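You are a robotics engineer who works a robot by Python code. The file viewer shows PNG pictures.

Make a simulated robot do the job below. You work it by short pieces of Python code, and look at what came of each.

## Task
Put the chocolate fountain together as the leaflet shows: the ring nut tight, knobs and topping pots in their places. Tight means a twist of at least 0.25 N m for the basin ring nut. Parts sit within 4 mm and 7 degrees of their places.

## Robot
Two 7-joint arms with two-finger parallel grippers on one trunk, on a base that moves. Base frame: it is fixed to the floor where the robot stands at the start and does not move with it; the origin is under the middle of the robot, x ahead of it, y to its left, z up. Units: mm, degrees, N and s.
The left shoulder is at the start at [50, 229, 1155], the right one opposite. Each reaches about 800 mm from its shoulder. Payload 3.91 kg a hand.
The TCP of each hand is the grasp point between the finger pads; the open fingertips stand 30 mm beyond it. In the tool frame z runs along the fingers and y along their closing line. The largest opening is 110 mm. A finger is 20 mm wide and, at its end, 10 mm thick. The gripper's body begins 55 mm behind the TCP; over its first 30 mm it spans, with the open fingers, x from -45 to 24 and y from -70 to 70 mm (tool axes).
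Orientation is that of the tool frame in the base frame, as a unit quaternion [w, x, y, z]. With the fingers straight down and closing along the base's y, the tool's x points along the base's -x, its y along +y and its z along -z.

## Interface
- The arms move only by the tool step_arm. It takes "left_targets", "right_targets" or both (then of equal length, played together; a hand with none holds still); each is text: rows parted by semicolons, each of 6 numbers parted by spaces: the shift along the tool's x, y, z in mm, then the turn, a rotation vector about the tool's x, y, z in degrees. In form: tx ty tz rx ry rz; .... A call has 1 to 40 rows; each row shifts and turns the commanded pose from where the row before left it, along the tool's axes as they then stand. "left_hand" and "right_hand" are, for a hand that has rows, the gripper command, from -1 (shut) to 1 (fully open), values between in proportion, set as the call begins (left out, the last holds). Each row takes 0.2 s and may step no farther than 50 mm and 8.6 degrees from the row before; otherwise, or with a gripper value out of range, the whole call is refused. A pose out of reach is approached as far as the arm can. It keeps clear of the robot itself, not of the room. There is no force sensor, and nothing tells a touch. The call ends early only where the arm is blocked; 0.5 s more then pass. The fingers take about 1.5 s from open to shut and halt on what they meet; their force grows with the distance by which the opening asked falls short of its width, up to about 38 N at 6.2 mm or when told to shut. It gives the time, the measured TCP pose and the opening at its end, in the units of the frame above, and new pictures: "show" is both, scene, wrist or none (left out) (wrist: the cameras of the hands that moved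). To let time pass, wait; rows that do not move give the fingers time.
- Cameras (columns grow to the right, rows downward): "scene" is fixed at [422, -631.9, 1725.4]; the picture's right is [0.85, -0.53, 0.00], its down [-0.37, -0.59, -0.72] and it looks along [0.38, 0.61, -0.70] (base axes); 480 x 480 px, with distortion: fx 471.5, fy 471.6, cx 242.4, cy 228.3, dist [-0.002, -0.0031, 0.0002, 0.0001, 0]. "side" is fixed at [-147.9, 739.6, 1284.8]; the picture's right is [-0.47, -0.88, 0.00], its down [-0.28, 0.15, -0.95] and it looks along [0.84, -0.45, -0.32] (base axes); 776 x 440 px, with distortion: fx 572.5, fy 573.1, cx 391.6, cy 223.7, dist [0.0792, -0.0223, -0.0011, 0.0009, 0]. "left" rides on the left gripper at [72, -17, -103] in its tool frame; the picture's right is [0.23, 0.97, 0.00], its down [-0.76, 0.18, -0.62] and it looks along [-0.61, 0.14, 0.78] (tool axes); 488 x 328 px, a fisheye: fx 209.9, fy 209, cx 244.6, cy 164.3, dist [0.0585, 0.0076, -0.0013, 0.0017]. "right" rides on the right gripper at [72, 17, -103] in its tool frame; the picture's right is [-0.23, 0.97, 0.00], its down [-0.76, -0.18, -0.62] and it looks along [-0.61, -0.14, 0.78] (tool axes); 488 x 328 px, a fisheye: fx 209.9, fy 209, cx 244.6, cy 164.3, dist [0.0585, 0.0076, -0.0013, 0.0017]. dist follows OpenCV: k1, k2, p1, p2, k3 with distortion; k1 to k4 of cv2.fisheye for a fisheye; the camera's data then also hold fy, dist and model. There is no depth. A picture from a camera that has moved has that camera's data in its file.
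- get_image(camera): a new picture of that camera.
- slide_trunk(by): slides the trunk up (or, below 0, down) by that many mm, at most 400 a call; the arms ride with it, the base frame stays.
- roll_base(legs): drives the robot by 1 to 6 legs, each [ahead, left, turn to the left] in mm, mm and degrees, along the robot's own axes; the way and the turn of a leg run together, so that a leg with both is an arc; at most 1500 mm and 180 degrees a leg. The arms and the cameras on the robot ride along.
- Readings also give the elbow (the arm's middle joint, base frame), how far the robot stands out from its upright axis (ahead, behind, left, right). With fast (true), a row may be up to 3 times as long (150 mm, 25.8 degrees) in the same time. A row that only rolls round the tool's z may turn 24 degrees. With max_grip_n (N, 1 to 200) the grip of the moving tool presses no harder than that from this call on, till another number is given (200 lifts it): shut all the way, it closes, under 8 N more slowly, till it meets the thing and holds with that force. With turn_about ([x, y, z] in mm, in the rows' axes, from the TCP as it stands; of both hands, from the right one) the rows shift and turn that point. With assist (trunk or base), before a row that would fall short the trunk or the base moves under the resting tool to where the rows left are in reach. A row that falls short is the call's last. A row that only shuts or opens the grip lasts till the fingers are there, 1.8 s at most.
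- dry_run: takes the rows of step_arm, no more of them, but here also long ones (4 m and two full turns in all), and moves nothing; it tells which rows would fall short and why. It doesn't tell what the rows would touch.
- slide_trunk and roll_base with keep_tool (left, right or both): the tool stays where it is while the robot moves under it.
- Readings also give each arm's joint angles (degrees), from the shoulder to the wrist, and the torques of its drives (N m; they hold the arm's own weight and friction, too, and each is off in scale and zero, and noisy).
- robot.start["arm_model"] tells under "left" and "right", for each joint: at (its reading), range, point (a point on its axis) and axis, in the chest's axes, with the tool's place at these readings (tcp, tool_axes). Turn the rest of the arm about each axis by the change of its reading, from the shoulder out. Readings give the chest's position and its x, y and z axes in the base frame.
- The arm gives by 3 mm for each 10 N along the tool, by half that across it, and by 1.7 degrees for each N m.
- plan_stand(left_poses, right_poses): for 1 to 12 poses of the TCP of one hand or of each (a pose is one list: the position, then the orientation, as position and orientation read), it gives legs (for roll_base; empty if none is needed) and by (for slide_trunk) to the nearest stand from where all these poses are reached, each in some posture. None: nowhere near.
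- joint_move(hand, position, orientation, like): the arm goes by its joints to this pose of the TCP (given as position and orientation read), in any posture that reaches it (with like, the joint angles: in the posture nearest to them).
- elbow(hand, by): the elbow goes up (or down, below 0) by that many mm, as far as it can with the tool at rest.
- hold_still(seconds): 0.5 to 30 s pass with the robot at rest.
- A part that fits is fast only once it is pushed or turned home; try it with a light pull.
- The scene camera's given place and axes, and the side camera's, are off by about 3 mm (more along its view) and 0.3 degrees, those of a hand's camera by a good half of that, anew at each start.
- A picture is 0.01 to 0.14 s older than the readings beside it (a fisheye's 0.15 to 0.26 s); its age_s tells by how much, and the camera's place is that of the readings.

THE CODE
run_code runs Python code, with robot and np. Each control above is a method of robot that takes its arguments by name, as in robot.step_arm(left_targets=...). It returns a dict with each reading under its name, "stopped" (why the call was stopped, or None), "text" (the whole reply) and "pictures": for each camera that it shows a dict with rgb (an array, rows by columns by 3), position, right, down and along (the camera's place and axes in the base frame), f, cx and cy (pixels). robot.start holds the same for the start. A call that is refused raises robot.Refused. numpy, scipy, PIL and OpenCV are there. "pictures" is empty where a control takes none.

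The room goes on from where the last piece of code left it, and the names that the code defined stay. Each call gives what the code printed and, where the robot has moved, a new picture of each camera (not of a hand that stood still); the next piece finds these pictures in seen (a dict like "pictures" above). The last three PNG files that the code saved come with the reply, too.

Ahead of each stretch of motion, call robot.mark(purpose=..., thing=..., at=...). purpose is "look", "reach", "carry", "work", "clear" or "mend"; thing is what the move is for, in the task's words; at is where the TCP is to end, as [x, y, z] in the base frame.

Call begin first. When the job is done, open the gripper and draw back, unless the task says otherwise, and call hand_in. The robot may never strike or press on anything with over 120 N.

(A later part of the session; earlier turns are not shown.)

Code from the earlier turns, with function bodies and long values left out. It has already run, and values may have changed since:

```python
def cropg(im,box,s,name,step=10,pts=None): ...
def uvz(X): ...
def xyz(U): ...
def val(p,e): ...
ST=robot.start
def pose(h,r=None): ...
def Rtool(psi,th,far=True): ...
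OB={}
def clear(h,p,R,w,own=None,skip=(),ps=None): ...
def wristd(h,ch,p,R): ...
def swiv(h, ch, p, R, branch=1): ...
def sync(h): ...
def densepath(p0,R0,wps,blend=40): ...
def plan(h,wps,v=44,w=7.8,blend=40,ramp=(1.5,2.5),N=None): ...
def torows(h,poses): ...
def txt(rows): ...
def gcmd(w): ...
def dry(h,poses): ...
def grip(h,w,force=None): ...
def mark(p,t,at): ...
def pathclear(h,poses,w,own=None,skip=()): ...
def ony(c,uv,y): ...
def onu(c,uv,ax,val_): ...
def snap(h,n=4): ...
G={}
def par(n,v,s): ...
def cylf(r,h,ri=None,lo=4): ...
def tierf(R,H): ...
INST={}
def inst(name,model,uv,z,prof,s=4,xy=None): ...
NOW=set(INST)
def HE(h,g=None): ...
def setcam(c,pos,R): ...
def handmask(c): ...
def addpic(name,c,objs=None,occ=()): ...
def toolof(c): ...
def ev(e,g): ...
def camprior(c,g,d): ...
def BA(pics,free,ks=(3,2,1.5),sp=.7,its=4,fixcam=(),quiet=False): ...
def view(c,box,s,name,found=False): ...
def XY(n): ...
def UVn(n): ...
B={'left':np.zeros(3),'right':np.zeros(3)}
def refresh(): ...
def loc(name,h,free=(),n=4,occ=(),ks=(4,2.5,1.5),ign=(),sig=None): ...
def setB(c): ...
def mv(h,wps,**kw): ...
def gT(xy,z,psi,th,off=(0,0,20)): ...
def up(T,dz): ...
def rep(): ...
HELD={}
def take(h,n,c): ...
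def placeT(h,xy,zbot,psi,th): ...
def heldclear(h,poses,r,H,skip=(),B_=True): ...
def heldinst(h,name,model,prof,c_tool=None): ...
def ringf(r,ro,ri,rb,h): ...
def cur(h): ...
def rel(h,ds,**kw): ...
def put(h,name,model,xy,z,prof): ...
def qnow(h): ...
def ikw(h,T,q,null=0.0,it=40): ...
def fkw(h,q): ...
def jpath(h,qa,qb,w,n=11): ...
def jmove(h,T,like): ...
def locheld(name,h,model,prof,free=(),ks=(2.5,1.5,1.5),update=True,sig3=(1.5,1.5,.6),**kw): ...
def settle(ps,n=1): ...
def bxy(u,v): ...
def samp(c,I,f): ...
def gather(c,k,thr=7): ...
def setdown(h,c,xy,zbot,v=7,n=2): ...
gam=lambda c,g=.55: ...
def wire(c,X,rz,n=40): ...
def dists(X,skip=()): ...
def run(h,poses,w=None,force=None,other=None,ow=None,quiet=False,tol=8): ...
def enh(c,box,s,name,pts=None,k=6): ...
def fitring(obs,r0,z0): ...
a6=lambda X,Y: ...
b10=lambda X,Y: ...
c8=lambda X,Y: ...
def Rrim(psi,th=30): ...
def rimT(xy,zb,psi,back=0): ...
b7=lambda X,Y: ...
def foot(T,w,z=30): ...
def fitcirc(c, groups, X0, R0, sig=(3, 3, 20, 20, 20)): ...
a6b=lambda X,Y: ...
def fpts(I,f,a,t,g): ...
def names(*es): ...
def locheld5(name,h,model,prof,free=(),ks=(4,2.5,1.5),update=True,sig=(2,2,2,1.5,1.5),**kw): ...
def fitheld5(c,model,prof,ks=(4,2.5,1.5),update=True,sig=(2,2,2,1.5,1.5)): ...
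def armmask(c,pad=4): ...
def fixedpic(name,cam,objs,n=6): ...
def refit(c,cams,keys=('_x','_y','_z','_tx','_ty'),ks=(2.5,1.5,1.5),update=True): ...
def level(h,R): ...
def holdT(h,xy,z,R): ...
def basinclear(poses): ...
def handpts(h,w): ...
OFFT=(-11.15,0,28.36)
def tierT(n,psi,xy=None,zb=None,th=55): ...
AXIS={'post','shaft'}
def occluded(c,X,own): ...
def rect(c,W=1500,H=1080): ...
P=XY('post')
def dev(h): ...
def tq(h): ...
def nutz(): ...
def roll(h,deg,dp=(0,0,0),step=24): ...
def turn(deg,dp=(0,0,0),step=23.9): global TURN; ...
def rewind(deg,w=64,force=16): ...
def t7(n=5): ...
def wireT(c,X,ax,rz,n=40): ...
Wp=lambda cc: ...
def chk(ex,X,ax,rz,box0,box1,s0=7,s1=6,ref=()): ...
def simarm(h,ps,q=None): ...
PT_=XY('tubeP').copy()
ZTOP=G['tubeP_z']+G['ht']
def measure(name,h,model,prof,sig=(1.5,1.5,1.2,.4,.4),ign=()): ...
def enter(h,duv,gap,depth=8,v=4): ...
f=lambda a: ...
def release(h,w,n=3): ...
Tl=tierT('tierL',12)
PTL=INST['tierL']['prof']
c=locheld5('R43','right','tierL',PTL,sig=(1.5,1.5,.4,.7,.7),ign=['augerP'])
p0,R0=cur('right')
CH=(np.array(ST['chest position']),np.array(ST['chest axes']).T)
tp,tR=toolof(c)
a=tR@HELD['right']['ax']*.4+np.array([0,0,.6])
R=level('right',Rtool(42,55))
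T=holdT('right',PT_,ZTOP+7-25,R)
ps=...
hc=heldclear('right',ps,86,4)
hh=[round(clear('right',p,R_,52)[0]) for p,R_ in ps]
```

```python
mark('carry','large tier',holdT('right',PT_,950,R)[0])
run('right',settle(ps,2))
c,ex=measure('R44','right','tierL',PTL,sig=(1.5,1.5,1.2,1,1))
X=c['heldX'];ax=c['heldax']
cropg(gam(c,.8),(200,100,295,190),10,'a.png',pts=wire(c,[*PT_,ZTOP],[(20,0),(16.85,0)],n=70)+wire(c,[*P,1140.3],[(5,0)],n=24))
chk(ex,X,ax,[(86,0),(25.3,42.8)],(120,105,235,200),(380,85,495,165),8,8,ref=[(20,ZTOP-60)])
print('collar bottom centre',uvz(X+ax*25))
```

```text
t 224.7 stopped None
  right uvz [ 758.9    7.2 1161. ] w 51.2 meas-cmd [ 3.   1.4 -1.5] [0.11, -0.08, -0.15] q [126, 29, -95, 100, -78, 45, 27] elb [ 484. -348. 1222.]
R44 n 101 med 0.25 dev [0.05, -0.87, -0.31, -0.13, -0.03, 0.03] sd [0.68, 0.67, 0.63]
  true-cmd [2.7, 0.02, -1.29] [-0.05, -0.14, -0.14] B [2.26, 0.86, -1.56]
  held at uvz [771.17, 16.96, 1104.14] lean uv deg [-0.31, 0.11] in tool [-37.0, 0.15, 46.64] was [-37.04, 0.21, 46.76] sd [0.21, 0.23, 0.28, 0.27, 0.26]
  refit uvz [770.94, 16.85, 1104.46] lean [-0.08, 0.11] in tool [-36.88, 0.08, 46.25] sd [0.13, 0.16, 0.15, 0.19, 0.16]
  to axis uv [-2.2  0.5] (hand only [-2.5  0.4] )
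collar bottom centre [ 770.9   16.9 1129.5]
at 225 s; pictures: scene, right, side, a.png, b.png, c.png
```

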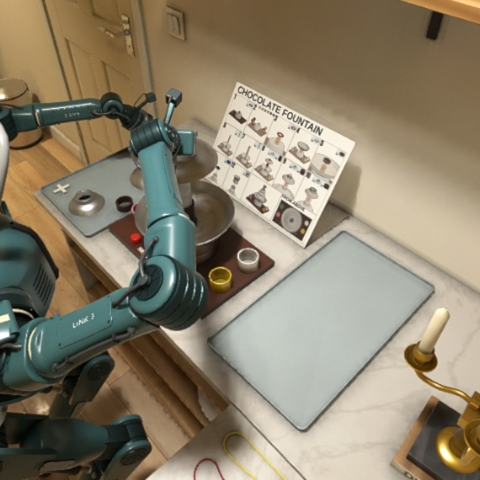

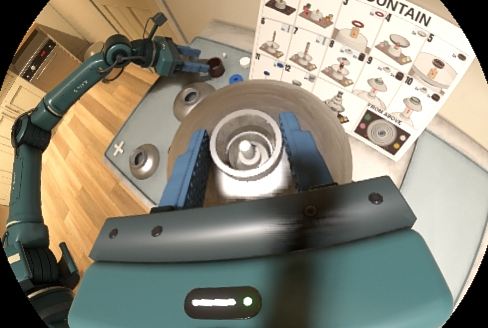

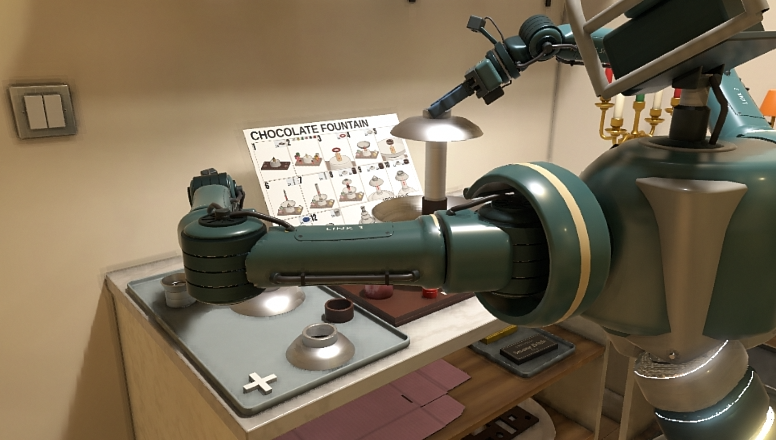

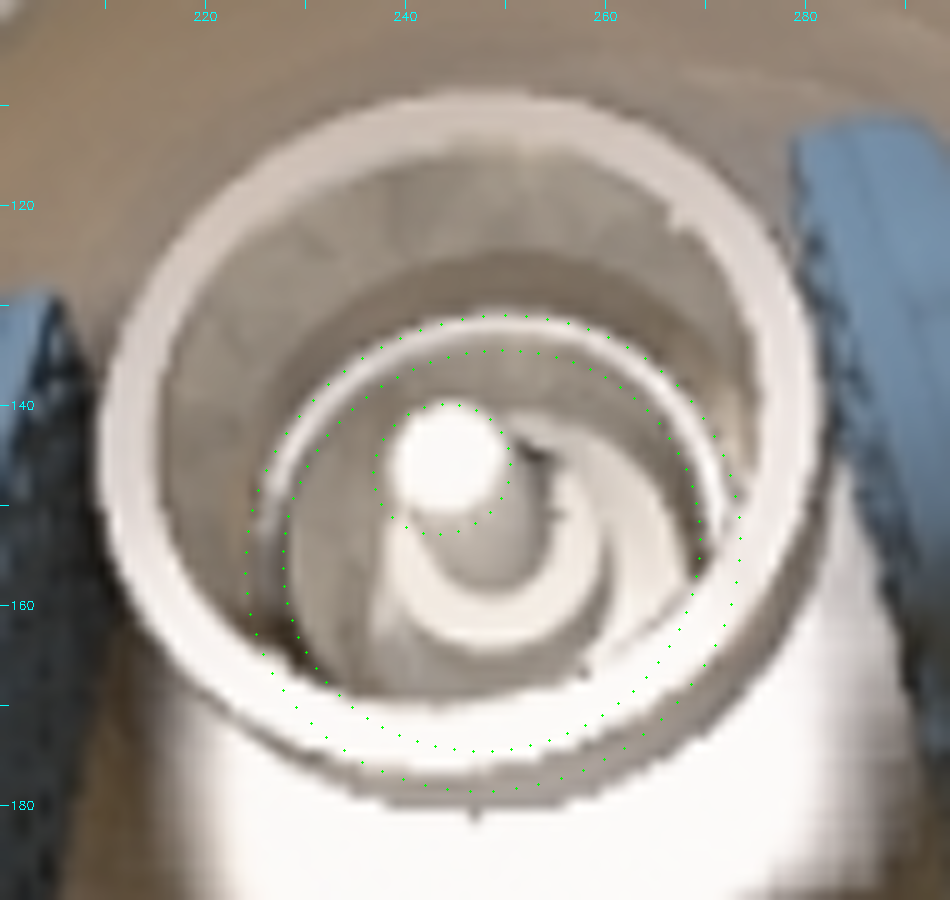

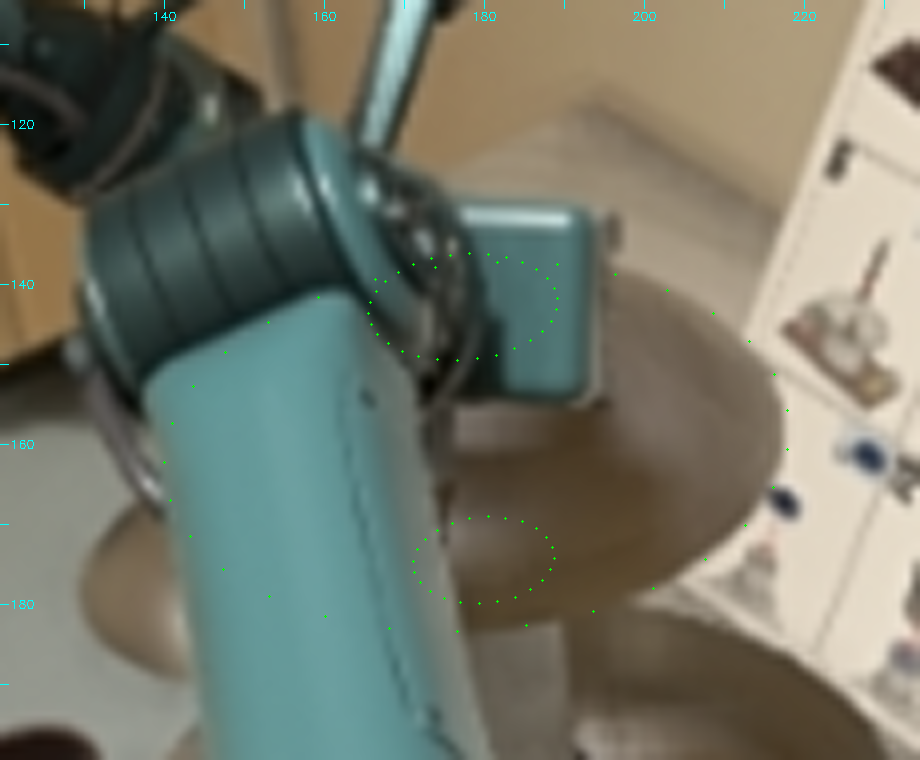

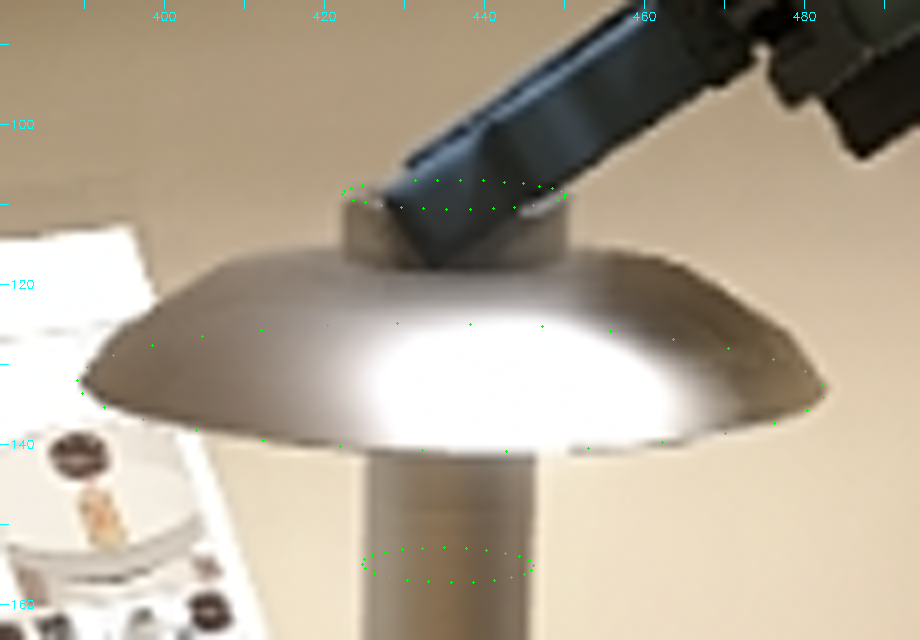

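```python
def bored(c,X,ax,H):
    for dpt in (14,16,18,20):
        pts=wireT(c,X,ax,[(21.1,H-dpt)],n=200)[0]; print(dpt,pts[:,1].min().round(1),end='; ')
bored(c,X,ax,42.8); print()
class Track:
    def __init__(s,h,Xp): s.h=h; s.k=np.array(Xp)-pose(h)[0]
    def pos(s): return pose(s.h)[0]+s.k
    def err(s): return np.r_[PT_-s.pos()[:2],0]
    def step(s,dz,gain=.8,v=4,ramp=(1.2,1.0),st=0,lat_first=True):
        d=s.err()*gain
        ps=rel(s.h,[d+[0,0,max(dz*.3,-3)],d+[0,0,dz]] if lat_first else [d+[0,0,dz]],v=v,blend=1.5,ramp=ramp)
        run(s.h,settle(ps,st),tol=20,quiet=True); print(ST['time_s'],'z %.1f'%s.pos()[2],'err',uvz(s.err())[:2],'dev',dev(s.h)[0],tq(s.h)[:4]); return dev(s.h)[0][2]
tk=Track('right',X+ax*25)
dz=tk.step(-4,gain=.8,v=2.5)
dz=tk.step(-11,gain=.8,v=4)
```

```text
14 122.1; 16 123.3; 18 124.4; 20 125.5; 
225.5 z 1126.3 err [0.8 1.2] dev [ 2.  -0.4 -0.7] [13.7  0.8  6.7 -3.8]
226.8 z 1114.9 err [-0.   0.5] dev [ 2.2 -0.7 -1.1] [13.8  0.8  6.9 -3.9]
at 227 s; pictures: scene, right, side
```

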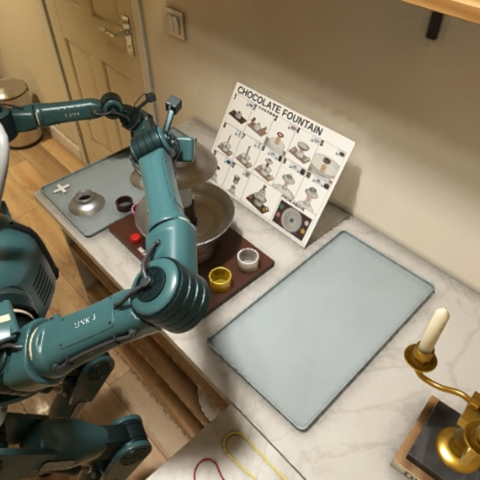

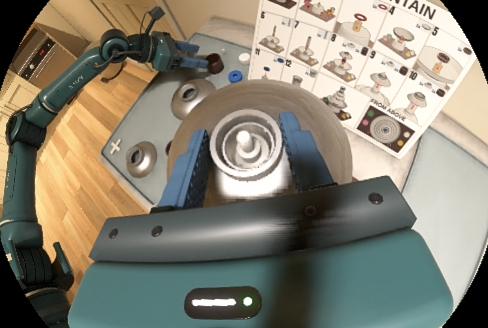

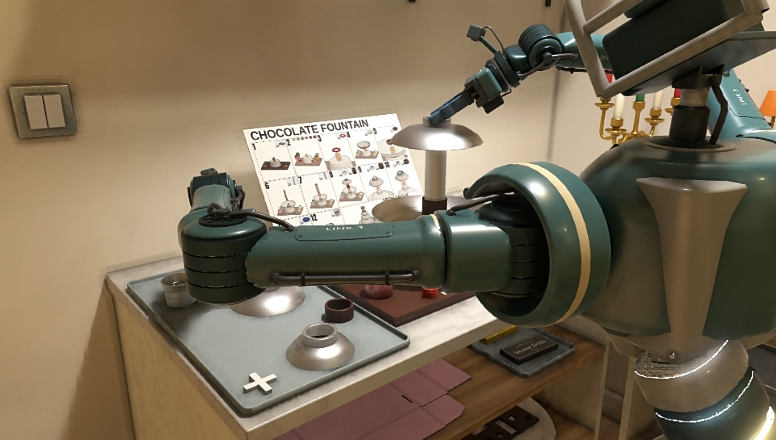

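```python
dz=tk.step(-60,gain=.5,v=16,ramp=(1,.7),lat_first=False)
assert dz<2
dz=tk.step(-(tk.pos()[2]-977.7)-4.5,gain=.5,v=17,ramp=(.8,3.5),st=2,lat_first=False)
c,ex=measure('R45','right','tierL',PTL,sig=(1.5,1.5,1.2,1,1),ign=['augerP'])
X=c['heldX'];ax=c['heldax']
view(c,(100,20,400,230),3.3,'a.png')
chk(ex,X,ax,[(86,0),(25.3,42.8)],(120,160,245,255),(370,150,495,230),8,8,ref=[(20,ZTOP-60)])
```

```text
228.5 z 1056.1 err [-0.1 -0.7] dev [2.2 0.3 0.1] [14.3 -0.5  7.5 -3.1]
230.4 z 979.0 err [ 0.5 -0.5] dev [1.7 0.5 5.8] [ 8.6 -1.7  2.2  0.5]
R45 n 131 med 0.24 dev [-0.46, -0.5, -0.66, -0.08, 0.02, 0.13] sd [0.14, 0.26, 0.31]
  true-cmd [1.43, -0.63, 5.59] [0.71, -0.62, -0.11] B [1.25, 0.45, 3.59]
  held at uvz [769.4, 18.44, 953.66] lean uv deg [-0.95, -0.44] in tool [-36.76, 0.26, 46.6] was [-37.0, 0.15, 46.64] sd [0.33, 0.35, 0.94, 0.51, 0.43]
  refit uvz [769.35, 18.43, 953.92] lean [-0.92, -0.49] in tool [-36.57, 0.23, 46.41] sd [0.32, 0.35, 0.87, 0.5, 0.42]
  to axis uv [-0.6 -1.1] (hand only [-0.7 -1.1] )
at 230 s; pictures: scene, right, side, a.png, b.png, c.png
```

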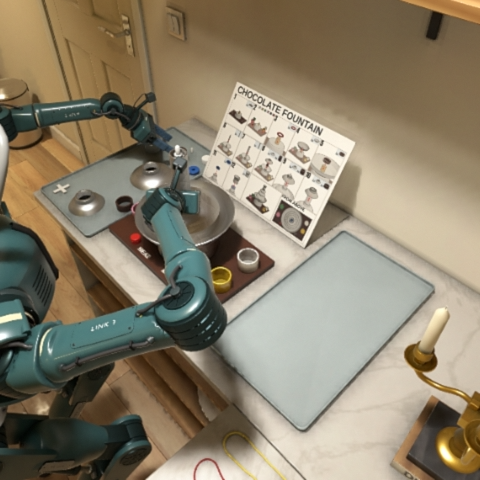

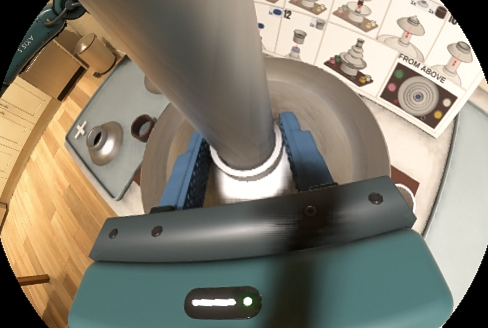

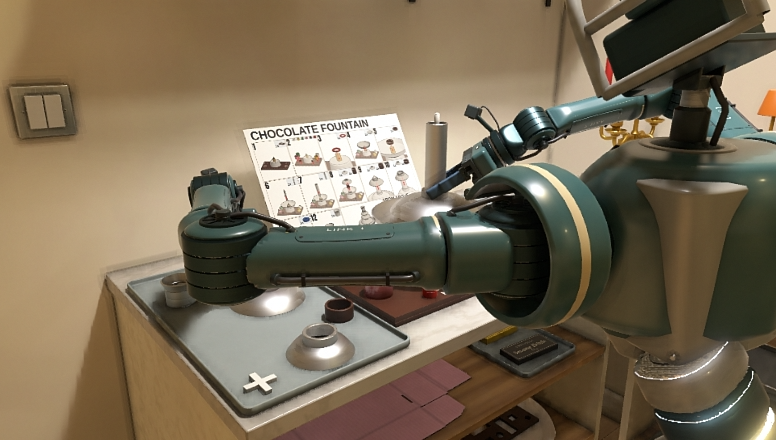

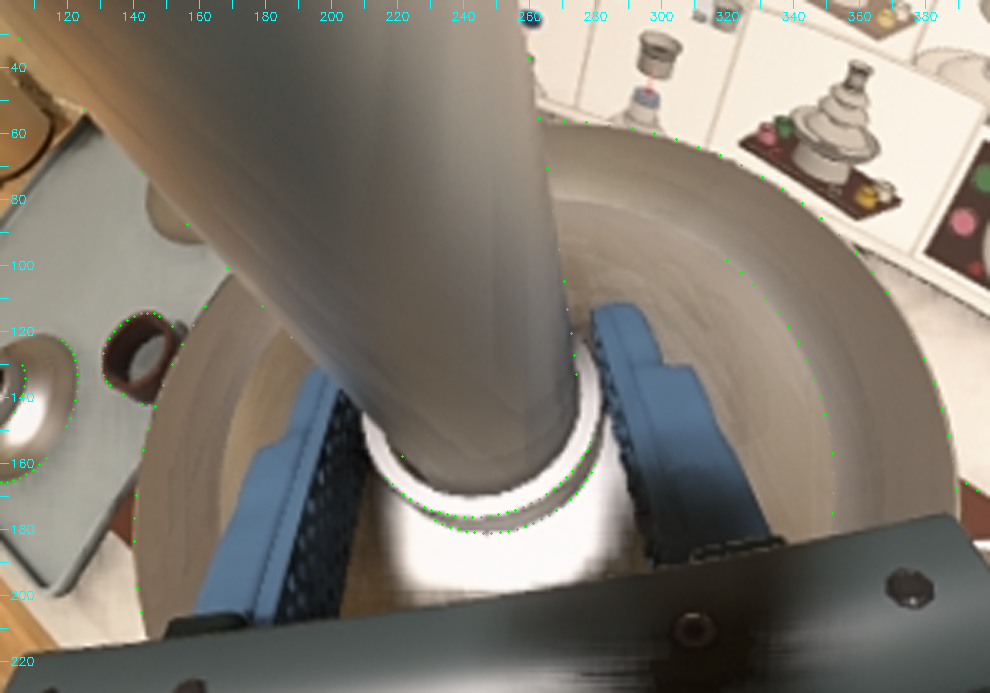

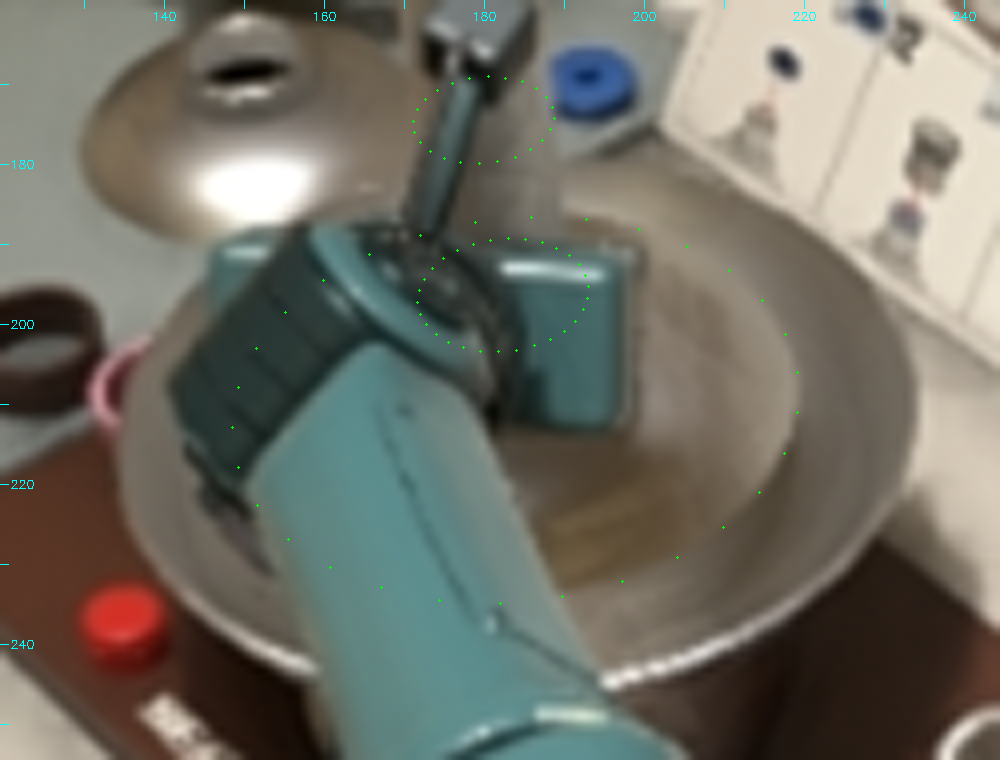

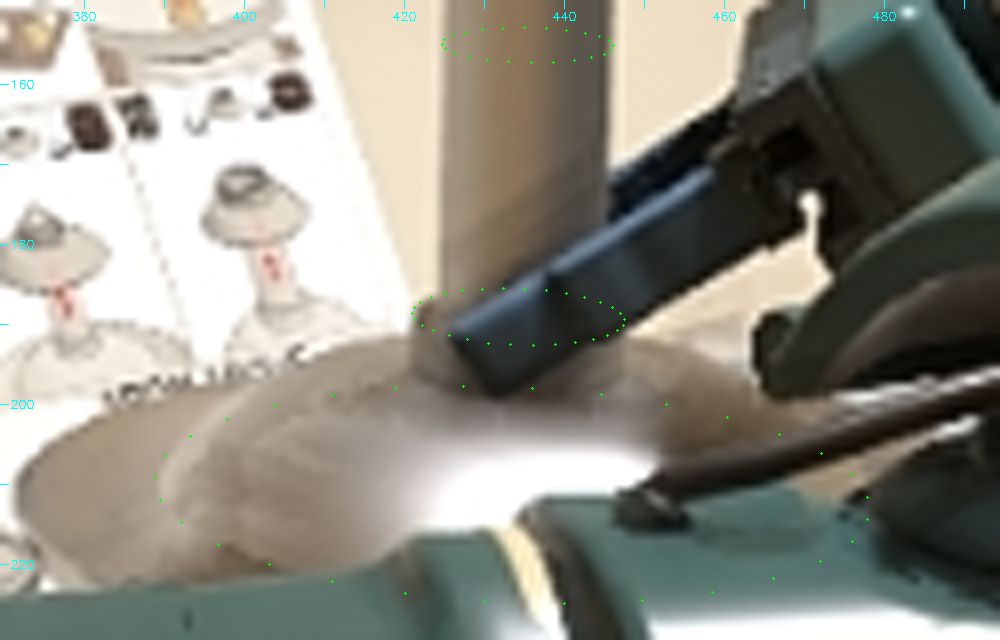

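```python
par('tierLP_z',953.6,1); put('right','tierLP','tierL',PT_,'tierLP_z',PTL); AXIS.add('tierLP')
p0,R0=cur('right'); p0=pose('right')[0]
Tr=(xyz([700,-205,1115]),Rtool(62,75))
print(swiv('right',CH,*Tr))
mark('clear','large tier',Tr[0])
release('right',64,2)
p0,R0=cur('right')
ps=mv('right',[(p0-R0[:,2]*65+[0,0,10],R0),Tr],v=42,blend=45,ramp=(2.5,3))
cl=[(round(a),b) for a,b in [clear('right',p,R_,64) for i,(p,R_) in enumerate(ps)]]
print(len(ps),cl,dry('right',ps))
run('right',settle(ps,1))
s=fixedpic('scG','scene',set(NOW),n=12); d_=fixedpic('siG','side',set(NOW),n=12); cr=loc('R46','right',n=8)
def fitplaced(n,pics,tilt=True):
    ks=[n+'_x',n+'_y',n+'_z']
    if tilt:
        par(n+'_tx',0,1.5);par(n+'_ty',0,1.5); INST[n]['tx']=n+'_tx';INST[n]['ty']=n+'_ty'; ks+=[n+'_tx',n+'_ty']
    sd=BA(pics,ks,ks=(2.5,1.5,1.5),fixcam=pics,quiet=True)
    print(n,UVn(n),{k[len(n):]:(round(float(G[k]),2),round(float(v),2)) for k,v in sd.items()})
fitplaced('tierLP',['scG','siG','R46'])
view(cr,(100,0,400,230),3.3,'a.png');view(s,(125,135,245,255),7,'b.png'); view(d_,(370,100,495,230),7,'c.png')
```

```text
(np.float64(37.158342565354204), array([ 78.,  68., -56., 107., -43.,  52., -42.]), array([ 361., -474., 1041.]))
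t 231.7 stopped None
  right uvz [ 756.2    8.3 1010.6] w 64.2 meas-cmd [ 0.7  0.5 -0.9] [-0.19, -0.06, -0.17] q [116, 30, -106, 113, -110, 33, 49] elb [ 505. -357. 1171.]
9 [(5, 'fin-tierLP'), (12, 'fin-tubeP'), (29, 'fin-tubeP'), (52, 'fin-tubeP'), (84, 'fin-tubeP'), (119, 'fin-tubeP'), (149, 'fin-basinP'), (163, 'fin-basinP'), (168, 'fin-basinP')] every row is in reach
t 233.9 stopped None
  right uvz [ 700.7 -204.5 1115.8] w 64.2 meas-cmd [ 0.9  0.5 -0.2] [-0.08, -0.19, -0.27] q [96, 70, -78, 107, -33, 47, -49] elb [ 348. -482. 1076.]
R46 n 279 med 0.27 dev [0.05, -1.2, -1.76, -0.25, -0.03, -0.1] sd [0.44, 0.39, 0.44]
  true-cmd [0.66, -1.21, -1.57] [-0.37, -0.21, -0.24] B [0.3, -0.2, -1.0]
tierLP [768.8  17.4] {'_x': (750.5, 0.7), '_y': (167.7, 1.02), '_z': (953.66, 0.77), '_tx': (-0.67, 0.93), '_ty': (0.06, 0.82)}
at 234 s; pictures: scene, right, side, a.png, b.png, c.png
```

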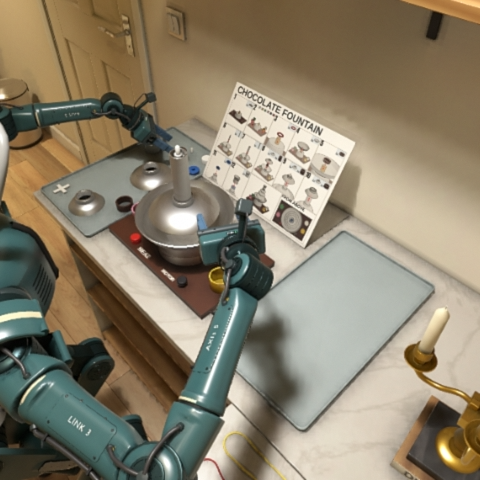

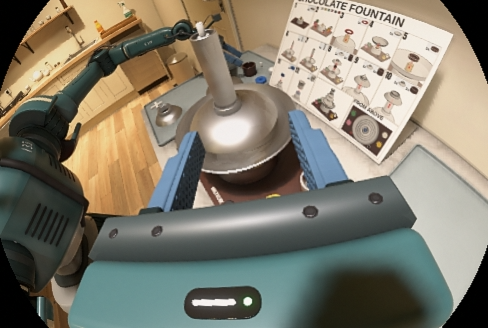

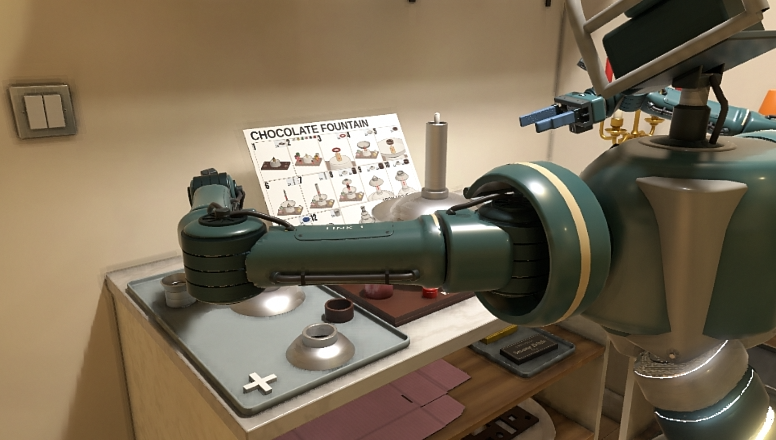

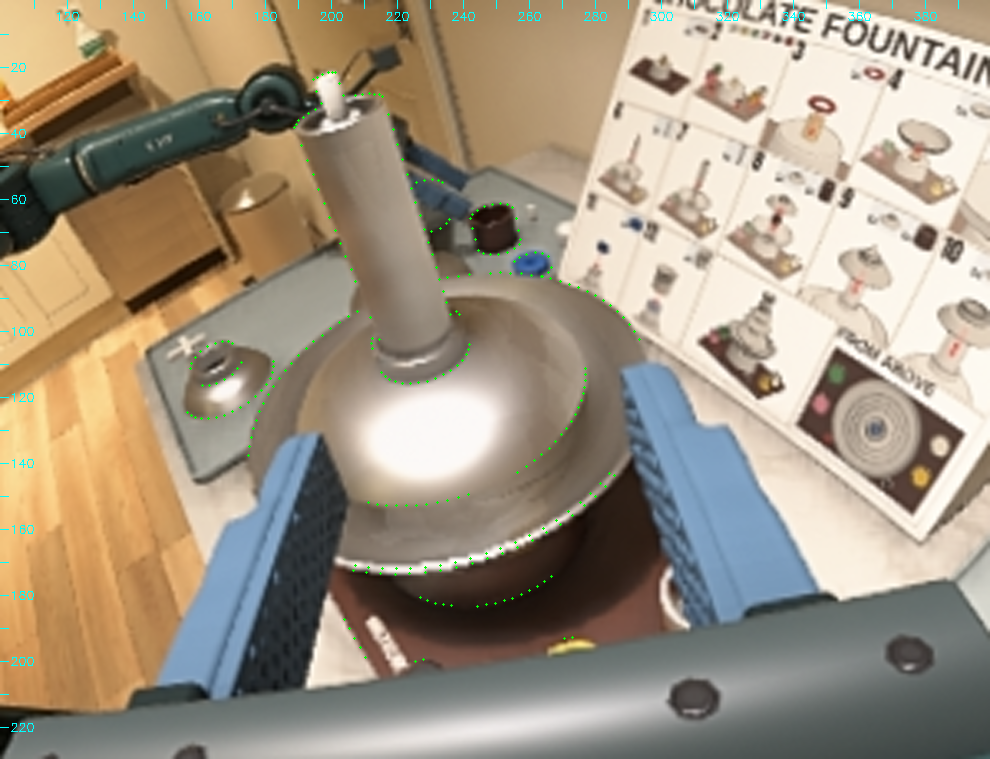

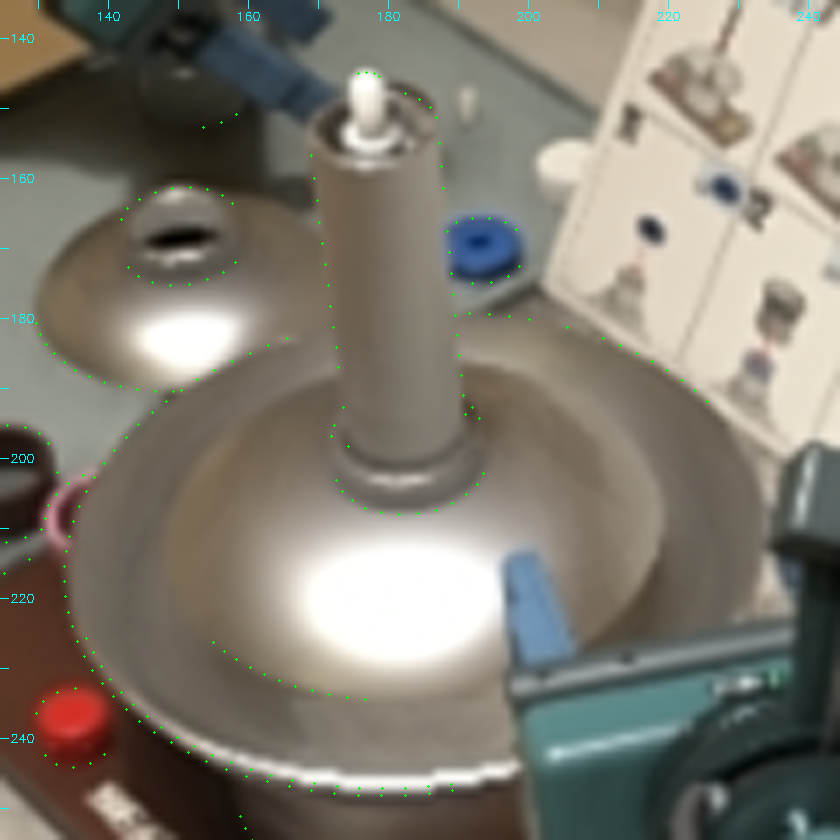

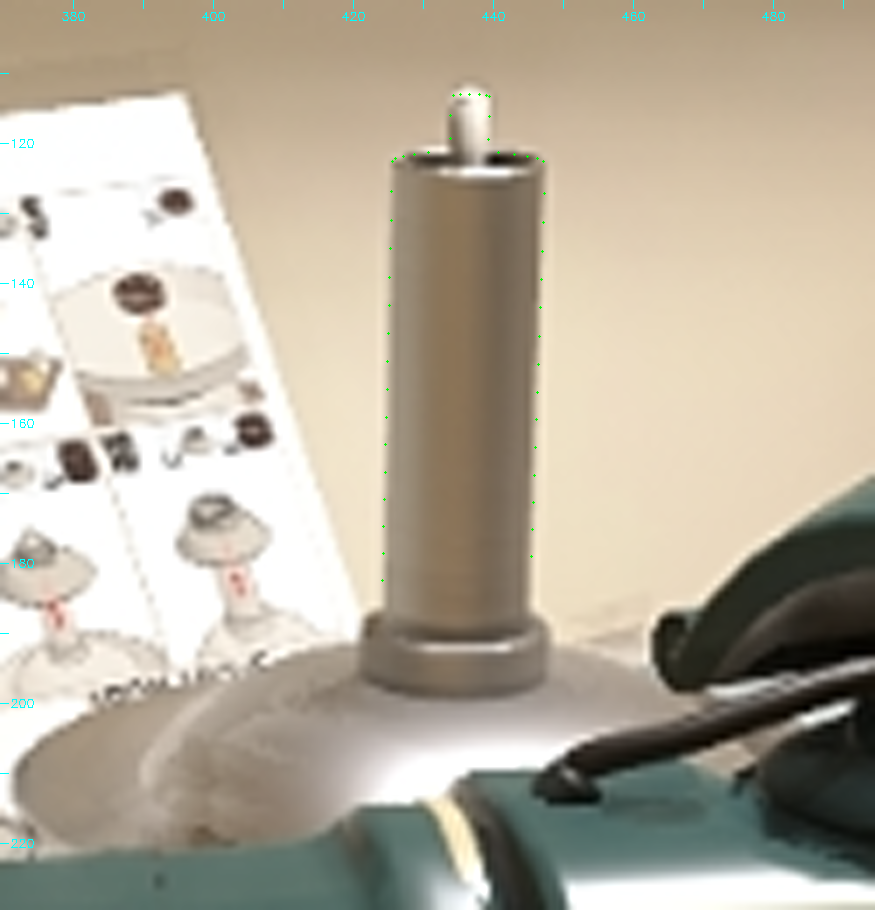

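```python
c=loc('L48','left',free=['spM_x','spM_y']); refresh(); print(UVn('spM'))
B['left']=np.array([-0.6,0.6,-1.8])
Tm=gT(XY('spM'),G['ZT']+24.5,-30,44,(0,0,20))
ps=mv('left',[Tm],v=20,ramp=(1.5,2))
print(len(ps),pathclear('left',ps,61,own='spM'))
mark('reach','medium sleeve',Tm[0])
run('left',ps)
grip('left',0,force=28)
c=loc('L49','left',ign=['spM'])
take('left','spM',c)
PSM=[(24,0,36.4)]
c=locheld5('L50','left','spM',PSM,sig=(1.5,1.5,.4,1,1))
view(c,(170,70,340,230),5,'a.png')
tp,tR=toolof(c); a=tR@HELD['left']['ax']*.4+np.array([0,0,.6]); HELD['left']['ax']=tR.T@(a/np.linalg.norm(a))
p0,R0=cur('left')
R=level('left',Rtool(-50,44)); B['left']=np.array([-0.3,0,-1.5]); T=holdT('left',PT_,ZTOP+7,R)
ps=mv('left',[(p0+xyz([-10,0,90]),R0),(np.r_[(p0*.52+T[0]*.48)[:2],T[0][2]+18],R),up(T,42),T],v=43,blend=36,ramp=(2,3.5))
hc=heldclear('left',ps,24,37); hh=[round(clear('left',p,R_,48)[0]) for p,R_ in ps]
print(len(ps),hc,hh,dry('left',ps))
```

```text
L48 n 288 med 0.17 dev [-0.46, -0.3, -0.7, 0.05, 0.02, -0.07] sd [0.31, 0.36, 0.3]
  true-cmd [-0.78, 0.63, -2.19] [-0.04, -0.04, 0.01] B [-0.4, 0.6, -1.2]
[987.8 336.2]
5 (17.4, 'body-tierM', 4)
t 235.2 stopped None
  left uvz [975.7 341.5 861. ] w 60.9 meas-cmd [-0.3 -1.  -2.5] [-0.05, -0.03, 0.07] q [83, 64, -91, 75, -84, 38, -11] elb [ 583.  507. 1039.]
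t 236.5 stopped None
  left uvz [975.7 341.5 861. ] w 47.7 meas-cmd [-0.3 -1.  -2.5] [-0.05, -0.03, 0.07] q [83, 64, -91, 75, -84, 38, -11] elb [ 583.  507. 1039.]
L49 n 103 med 0.17 dev [-0.35, 0.33, -0.89, 0.06, -0.01, -0.0] sd [0.36, 0.27, 0.4]
  true-cmd [-0.44, -0.16, -3.17] [-0.01, -0.05, 0.05] B [-0.6, 0.6, -1.8]
held offset [-16.4  -0.7  36.3]
L50 n 102 med 0.16 dev [-0.35, 0.32, -0.88, 0.06, -0.01, -0.0] sd [0.36, 0.28, 0.4]
  true-cmd [-0.43, -0.16, -3.17] [-0.01, -0.05, 0.05] B [-0.6, 0.6, -1.8]
  held at uvz [987.35, 335.9, 822.8] lean uv deg [0.36, -0.52] in tool [-16.54, -0.15, 36.22] was [-16.38, -0.65, 36.34] sd [0.36, 0.36, 0.27, 0.61, 0.6]
17 [(11.0, 'tray', 0), (40.2, 'peg', 1), (70.1, 'tierM', 2), (69.5, 'leaflet', 3), (84.5, 'leaflet', 4), (113.5, 'leaflet', 5), (142.6, 'leaflet', 6), (166.7, 'basinP', 7), (180.4, 'tubeP', 8), (149.7, 'tubeP', 9), (111.5, 'tubeP', 10), (74.1, 'tubeP', 11), (43.1, 'augerP', 12), (25.7, 'augerP', 13), (22.0, 'augerP', 14), (13.6, 'tubeP', 15), (8.0, 'tubeP', 16)] [28, 51, 71, 89, 90, 118, 146, 170, 169, 143, 107, 73, 43, 36, 29, 19, 18] every row is in reach
at 237 s; pictures: scene, left, side, a.png
```

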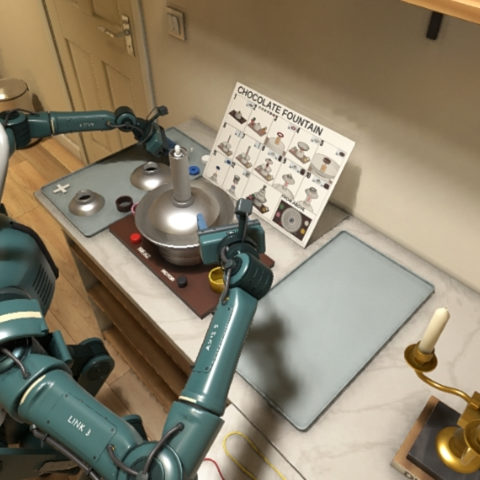

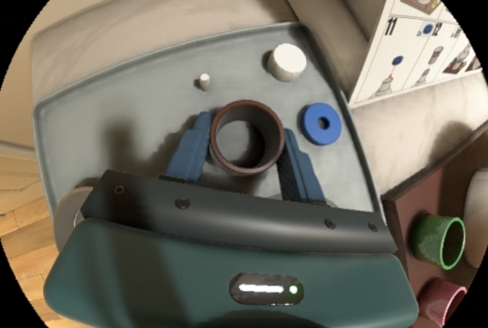

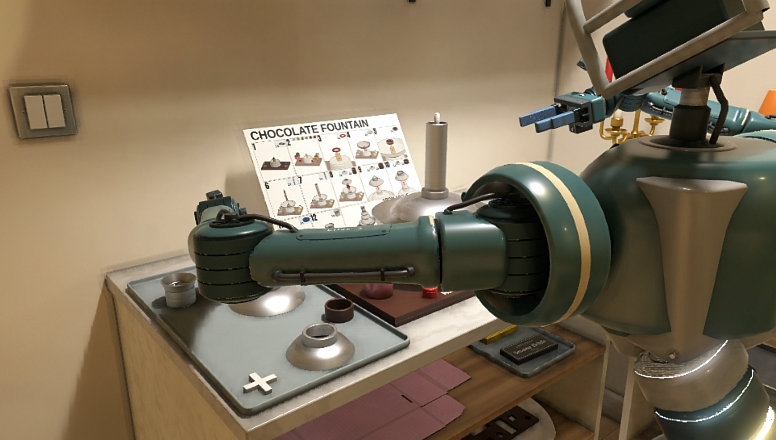

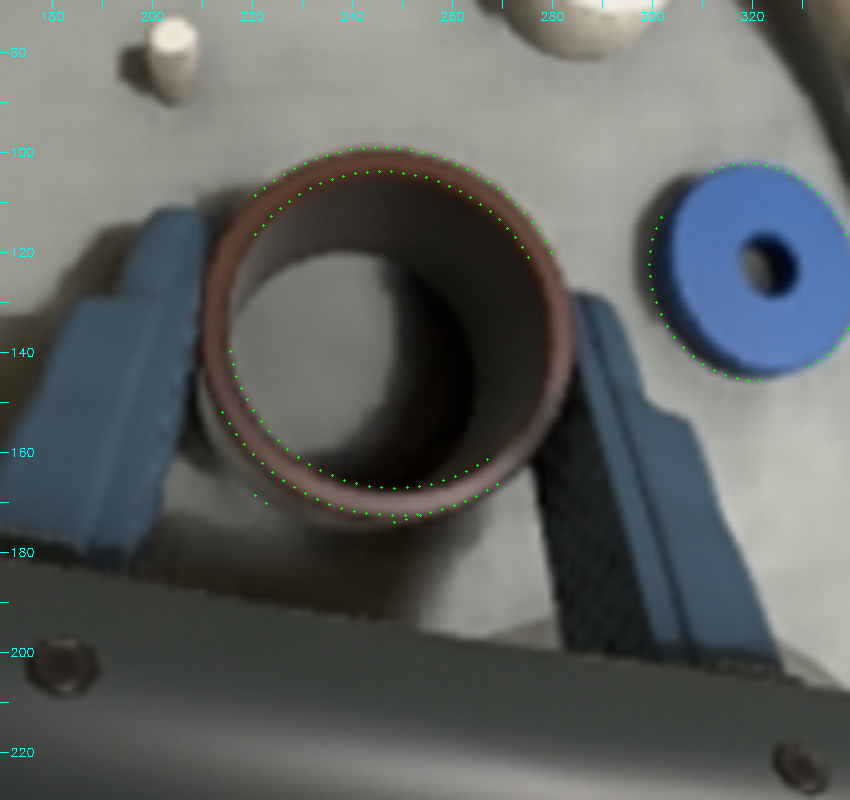

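```python
mark('carry','medium sleeve',holdT('left',PT_,996.5,R)[0])
run('left',settle(ps,2))
c,ex=measure('L51','left','spM',PSM,sig=(1.5,1.5,1.2,.5,.5))
X=c['heldX'];ax=c['heldax']
cropg(gam(c,.7),(200,95,295,190),9,'a.png',pts=wire(c,[*PT_,ZTOP],[(20,0),(16.85,0)],n=70)+wire(c,[*P,1140.3],[(5,0)],n=24))
chk(ex,X,ax,[(24,0),(24,36.4)],(155,115,205,175),(412,90,462,140),11,12,ref=[(20,ZTOP),(20,ZTOP-30)])
```

```text
t 240.4 stopped None
  left uvz [ 761.4   26.3 1166.8] w 47.7 meas-cmd [ 1.3 -1.  -1.5] [0.2, 0.12, 0.14] q [121, 38, -82, 102, -82, 72, 33] elb [ 623.  402. 1193.]
L51 n 75 med 0.23 dev [-1.01, 0.04, -0.22, 0.01, 0.1, 0.04] sd [0.59, 0.6, 0.54]
  true-cmd [0.27, -0.24, -1.54] [0.18, 0.17, 0.15] B [0.78, -0.67, -1.8]
  held at uvz [769.59, 17.1, 1129.19] lean uv deg [0.18, -0.37] in tool [-16.35, -0.46, 36.45] was [-16.54, -0.15, 36.22] sd [0.29, 0.29, 0.34, 0.43, 0.46]
  refit uvz [769.59, 17.1, 1129.14] lean [0.17, -0.38] in tool [-16.38, -0.46, 36.48] sd [0.26, 0.26, 0.24, 0.41, 0.43]
  to axis uv [-0.9  0.2] (hand only [-0.9  0.2] )
at 240 s; pictures: scene, left, side, a.png, b.png, c.png
```

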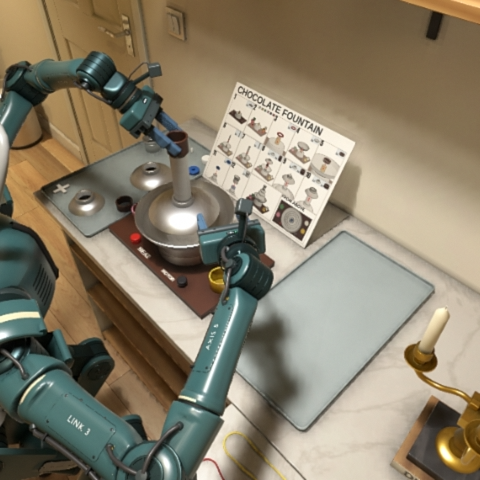

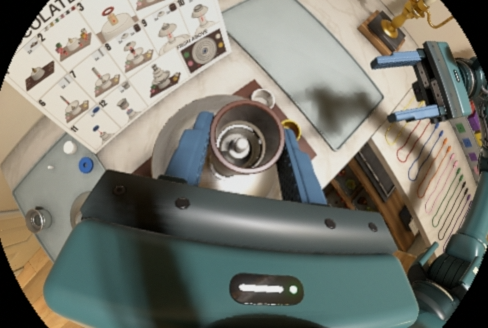

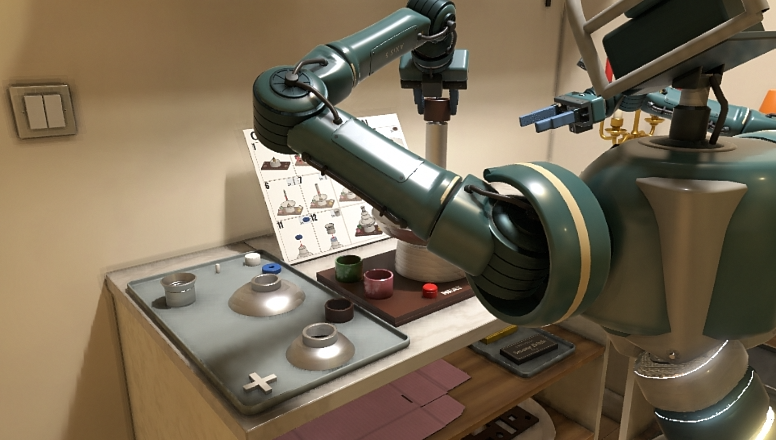

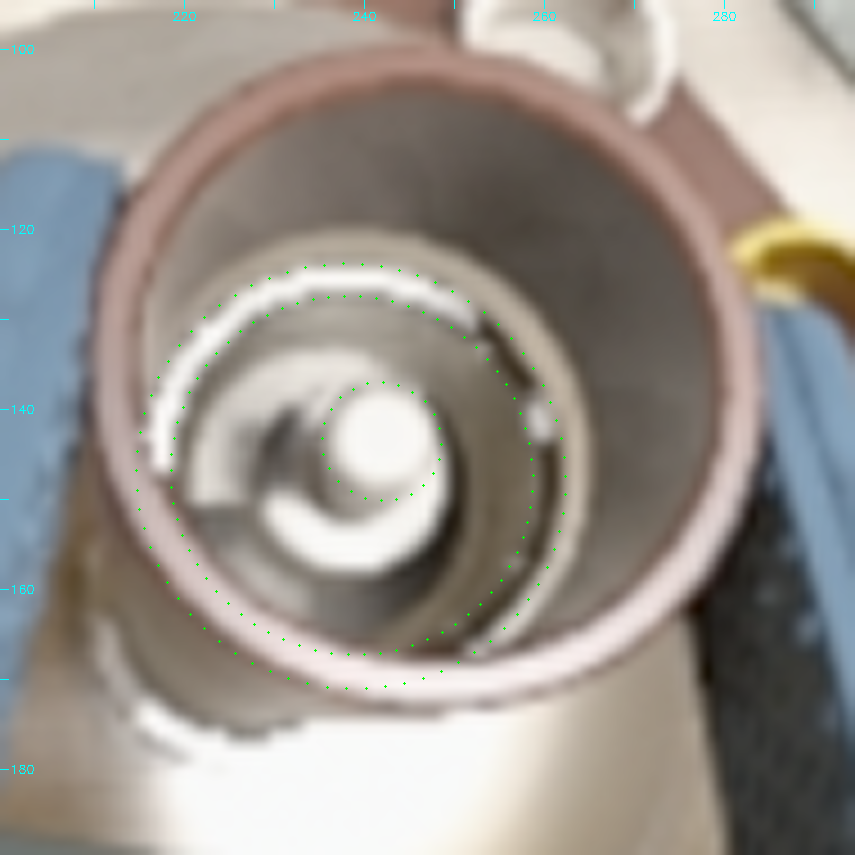

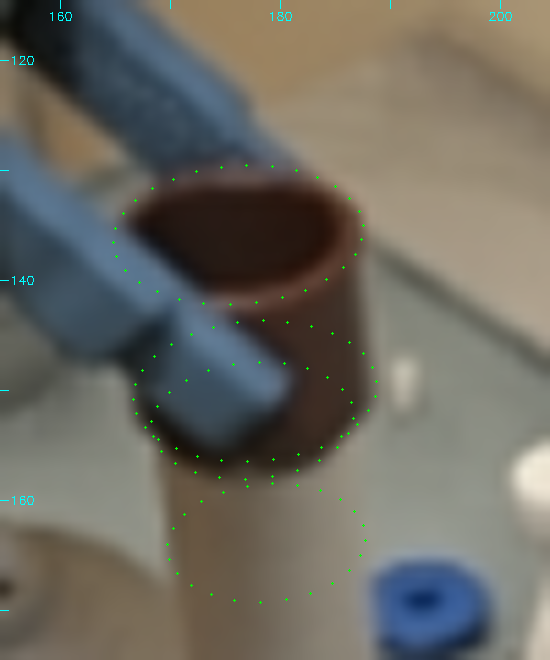

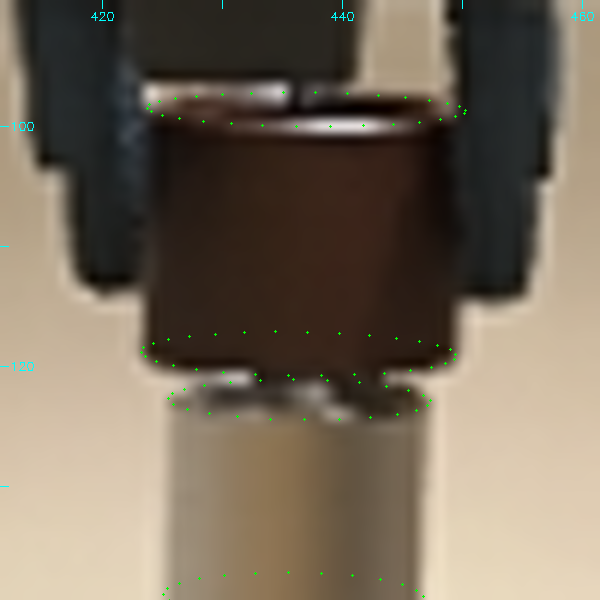

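```python
seat=G['tierLP_z']+42.8
tk=Track('left',X)
print(seat,[f(clear('left',cur('left')[0]+[0,0,-dz_],cur('left')[1],48,own='tubeP')) for dz_ in (40,80,110,tk.pos()[2]-seat+2)])
dz=tk.step(-15,gain=.7,v=4)
assert dz<1.0
dz=tk.step(-(tk.pos()[2]-seat)-4.5,gain=.5,v=18,ramp=(1,3.5),st=2,lat_first=False)
c,ex=measure('L52','left','spM',PSM,sig=(1.5,1.5,1.2,.5,.5),ign=['augerP'])
X=c['heldX'];ax=c['heldax']
cr=loc('R47','right',n=8)
cropg(gam(cr,.8),(190,50,270,130),10,'a.png',pts=wireT(cr,X,ax,[(24,0),(24,36.4)],n=40))
cropg(ex[0]['rgb'],(155,160,205,220),11,'b.png',pts=wireT(ex[0],X,ax,[(24,0),(24,36.4)],n=30))
```

```text
996.4637352673093 [(18.9, 'fin-augerP'), (25.3, 'body-tubeP'), (14.7, 'body-tubeP'), (7.0, 'fin-tierLP')]
241.7 z 1113.2 err [ 0.6 -0.8] dev [ 0.3 -0.3 -2.4] [10.6 -0.3  5.3 -2.7]
244.0 z 999.5 err [0.8 0.7] dev [-0.3 -1.4  5.2] [ 6.1 -1.5  1.4 -0.3]
L52 n 165 med 0.40 dev [-0.36, 0.43, 0.04, -0.03, 0.1, 0.07] sd [0.08, 0.08, 0.12]
  true-cmd [0.15, -0.12, 5.41] [-0.09, -0.23, 0.18] B [-0.14, -1.02, 2.88]
  held at uvz [768.51, 16.36, 1000.25] lean uv deg [-0.28, -0.04] in tool [-16.32, 0.48, 36.09] was [-16.35, -0.46, 36.45] sd [0.32, 0.29, 1.17, 0.36, 0.43]
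  refit uvz [768.27, 16.26, 999.92] lean [-0.32, -0.04] in tool [-16.61, 0.74, 36.27] sd [0.3, 0.27, 0.89, 0.37, 0.44]
  to axis uv [0.4 1.1] (hand only [0.2 1. ] )
R47 n 252 med 0.29 dev [-0.15, -1.47, -0.54, -0.11, -0.03, -0.01] sd [0.47, 0.42, 0.46]
  true-cmd [0.27, -1.3, -1.3] [-0.35, -0.21, -0.14] B [0.3, -0.2, -1.0]
at 244 s; pictures: scene, left, side, a.png, b.png
```

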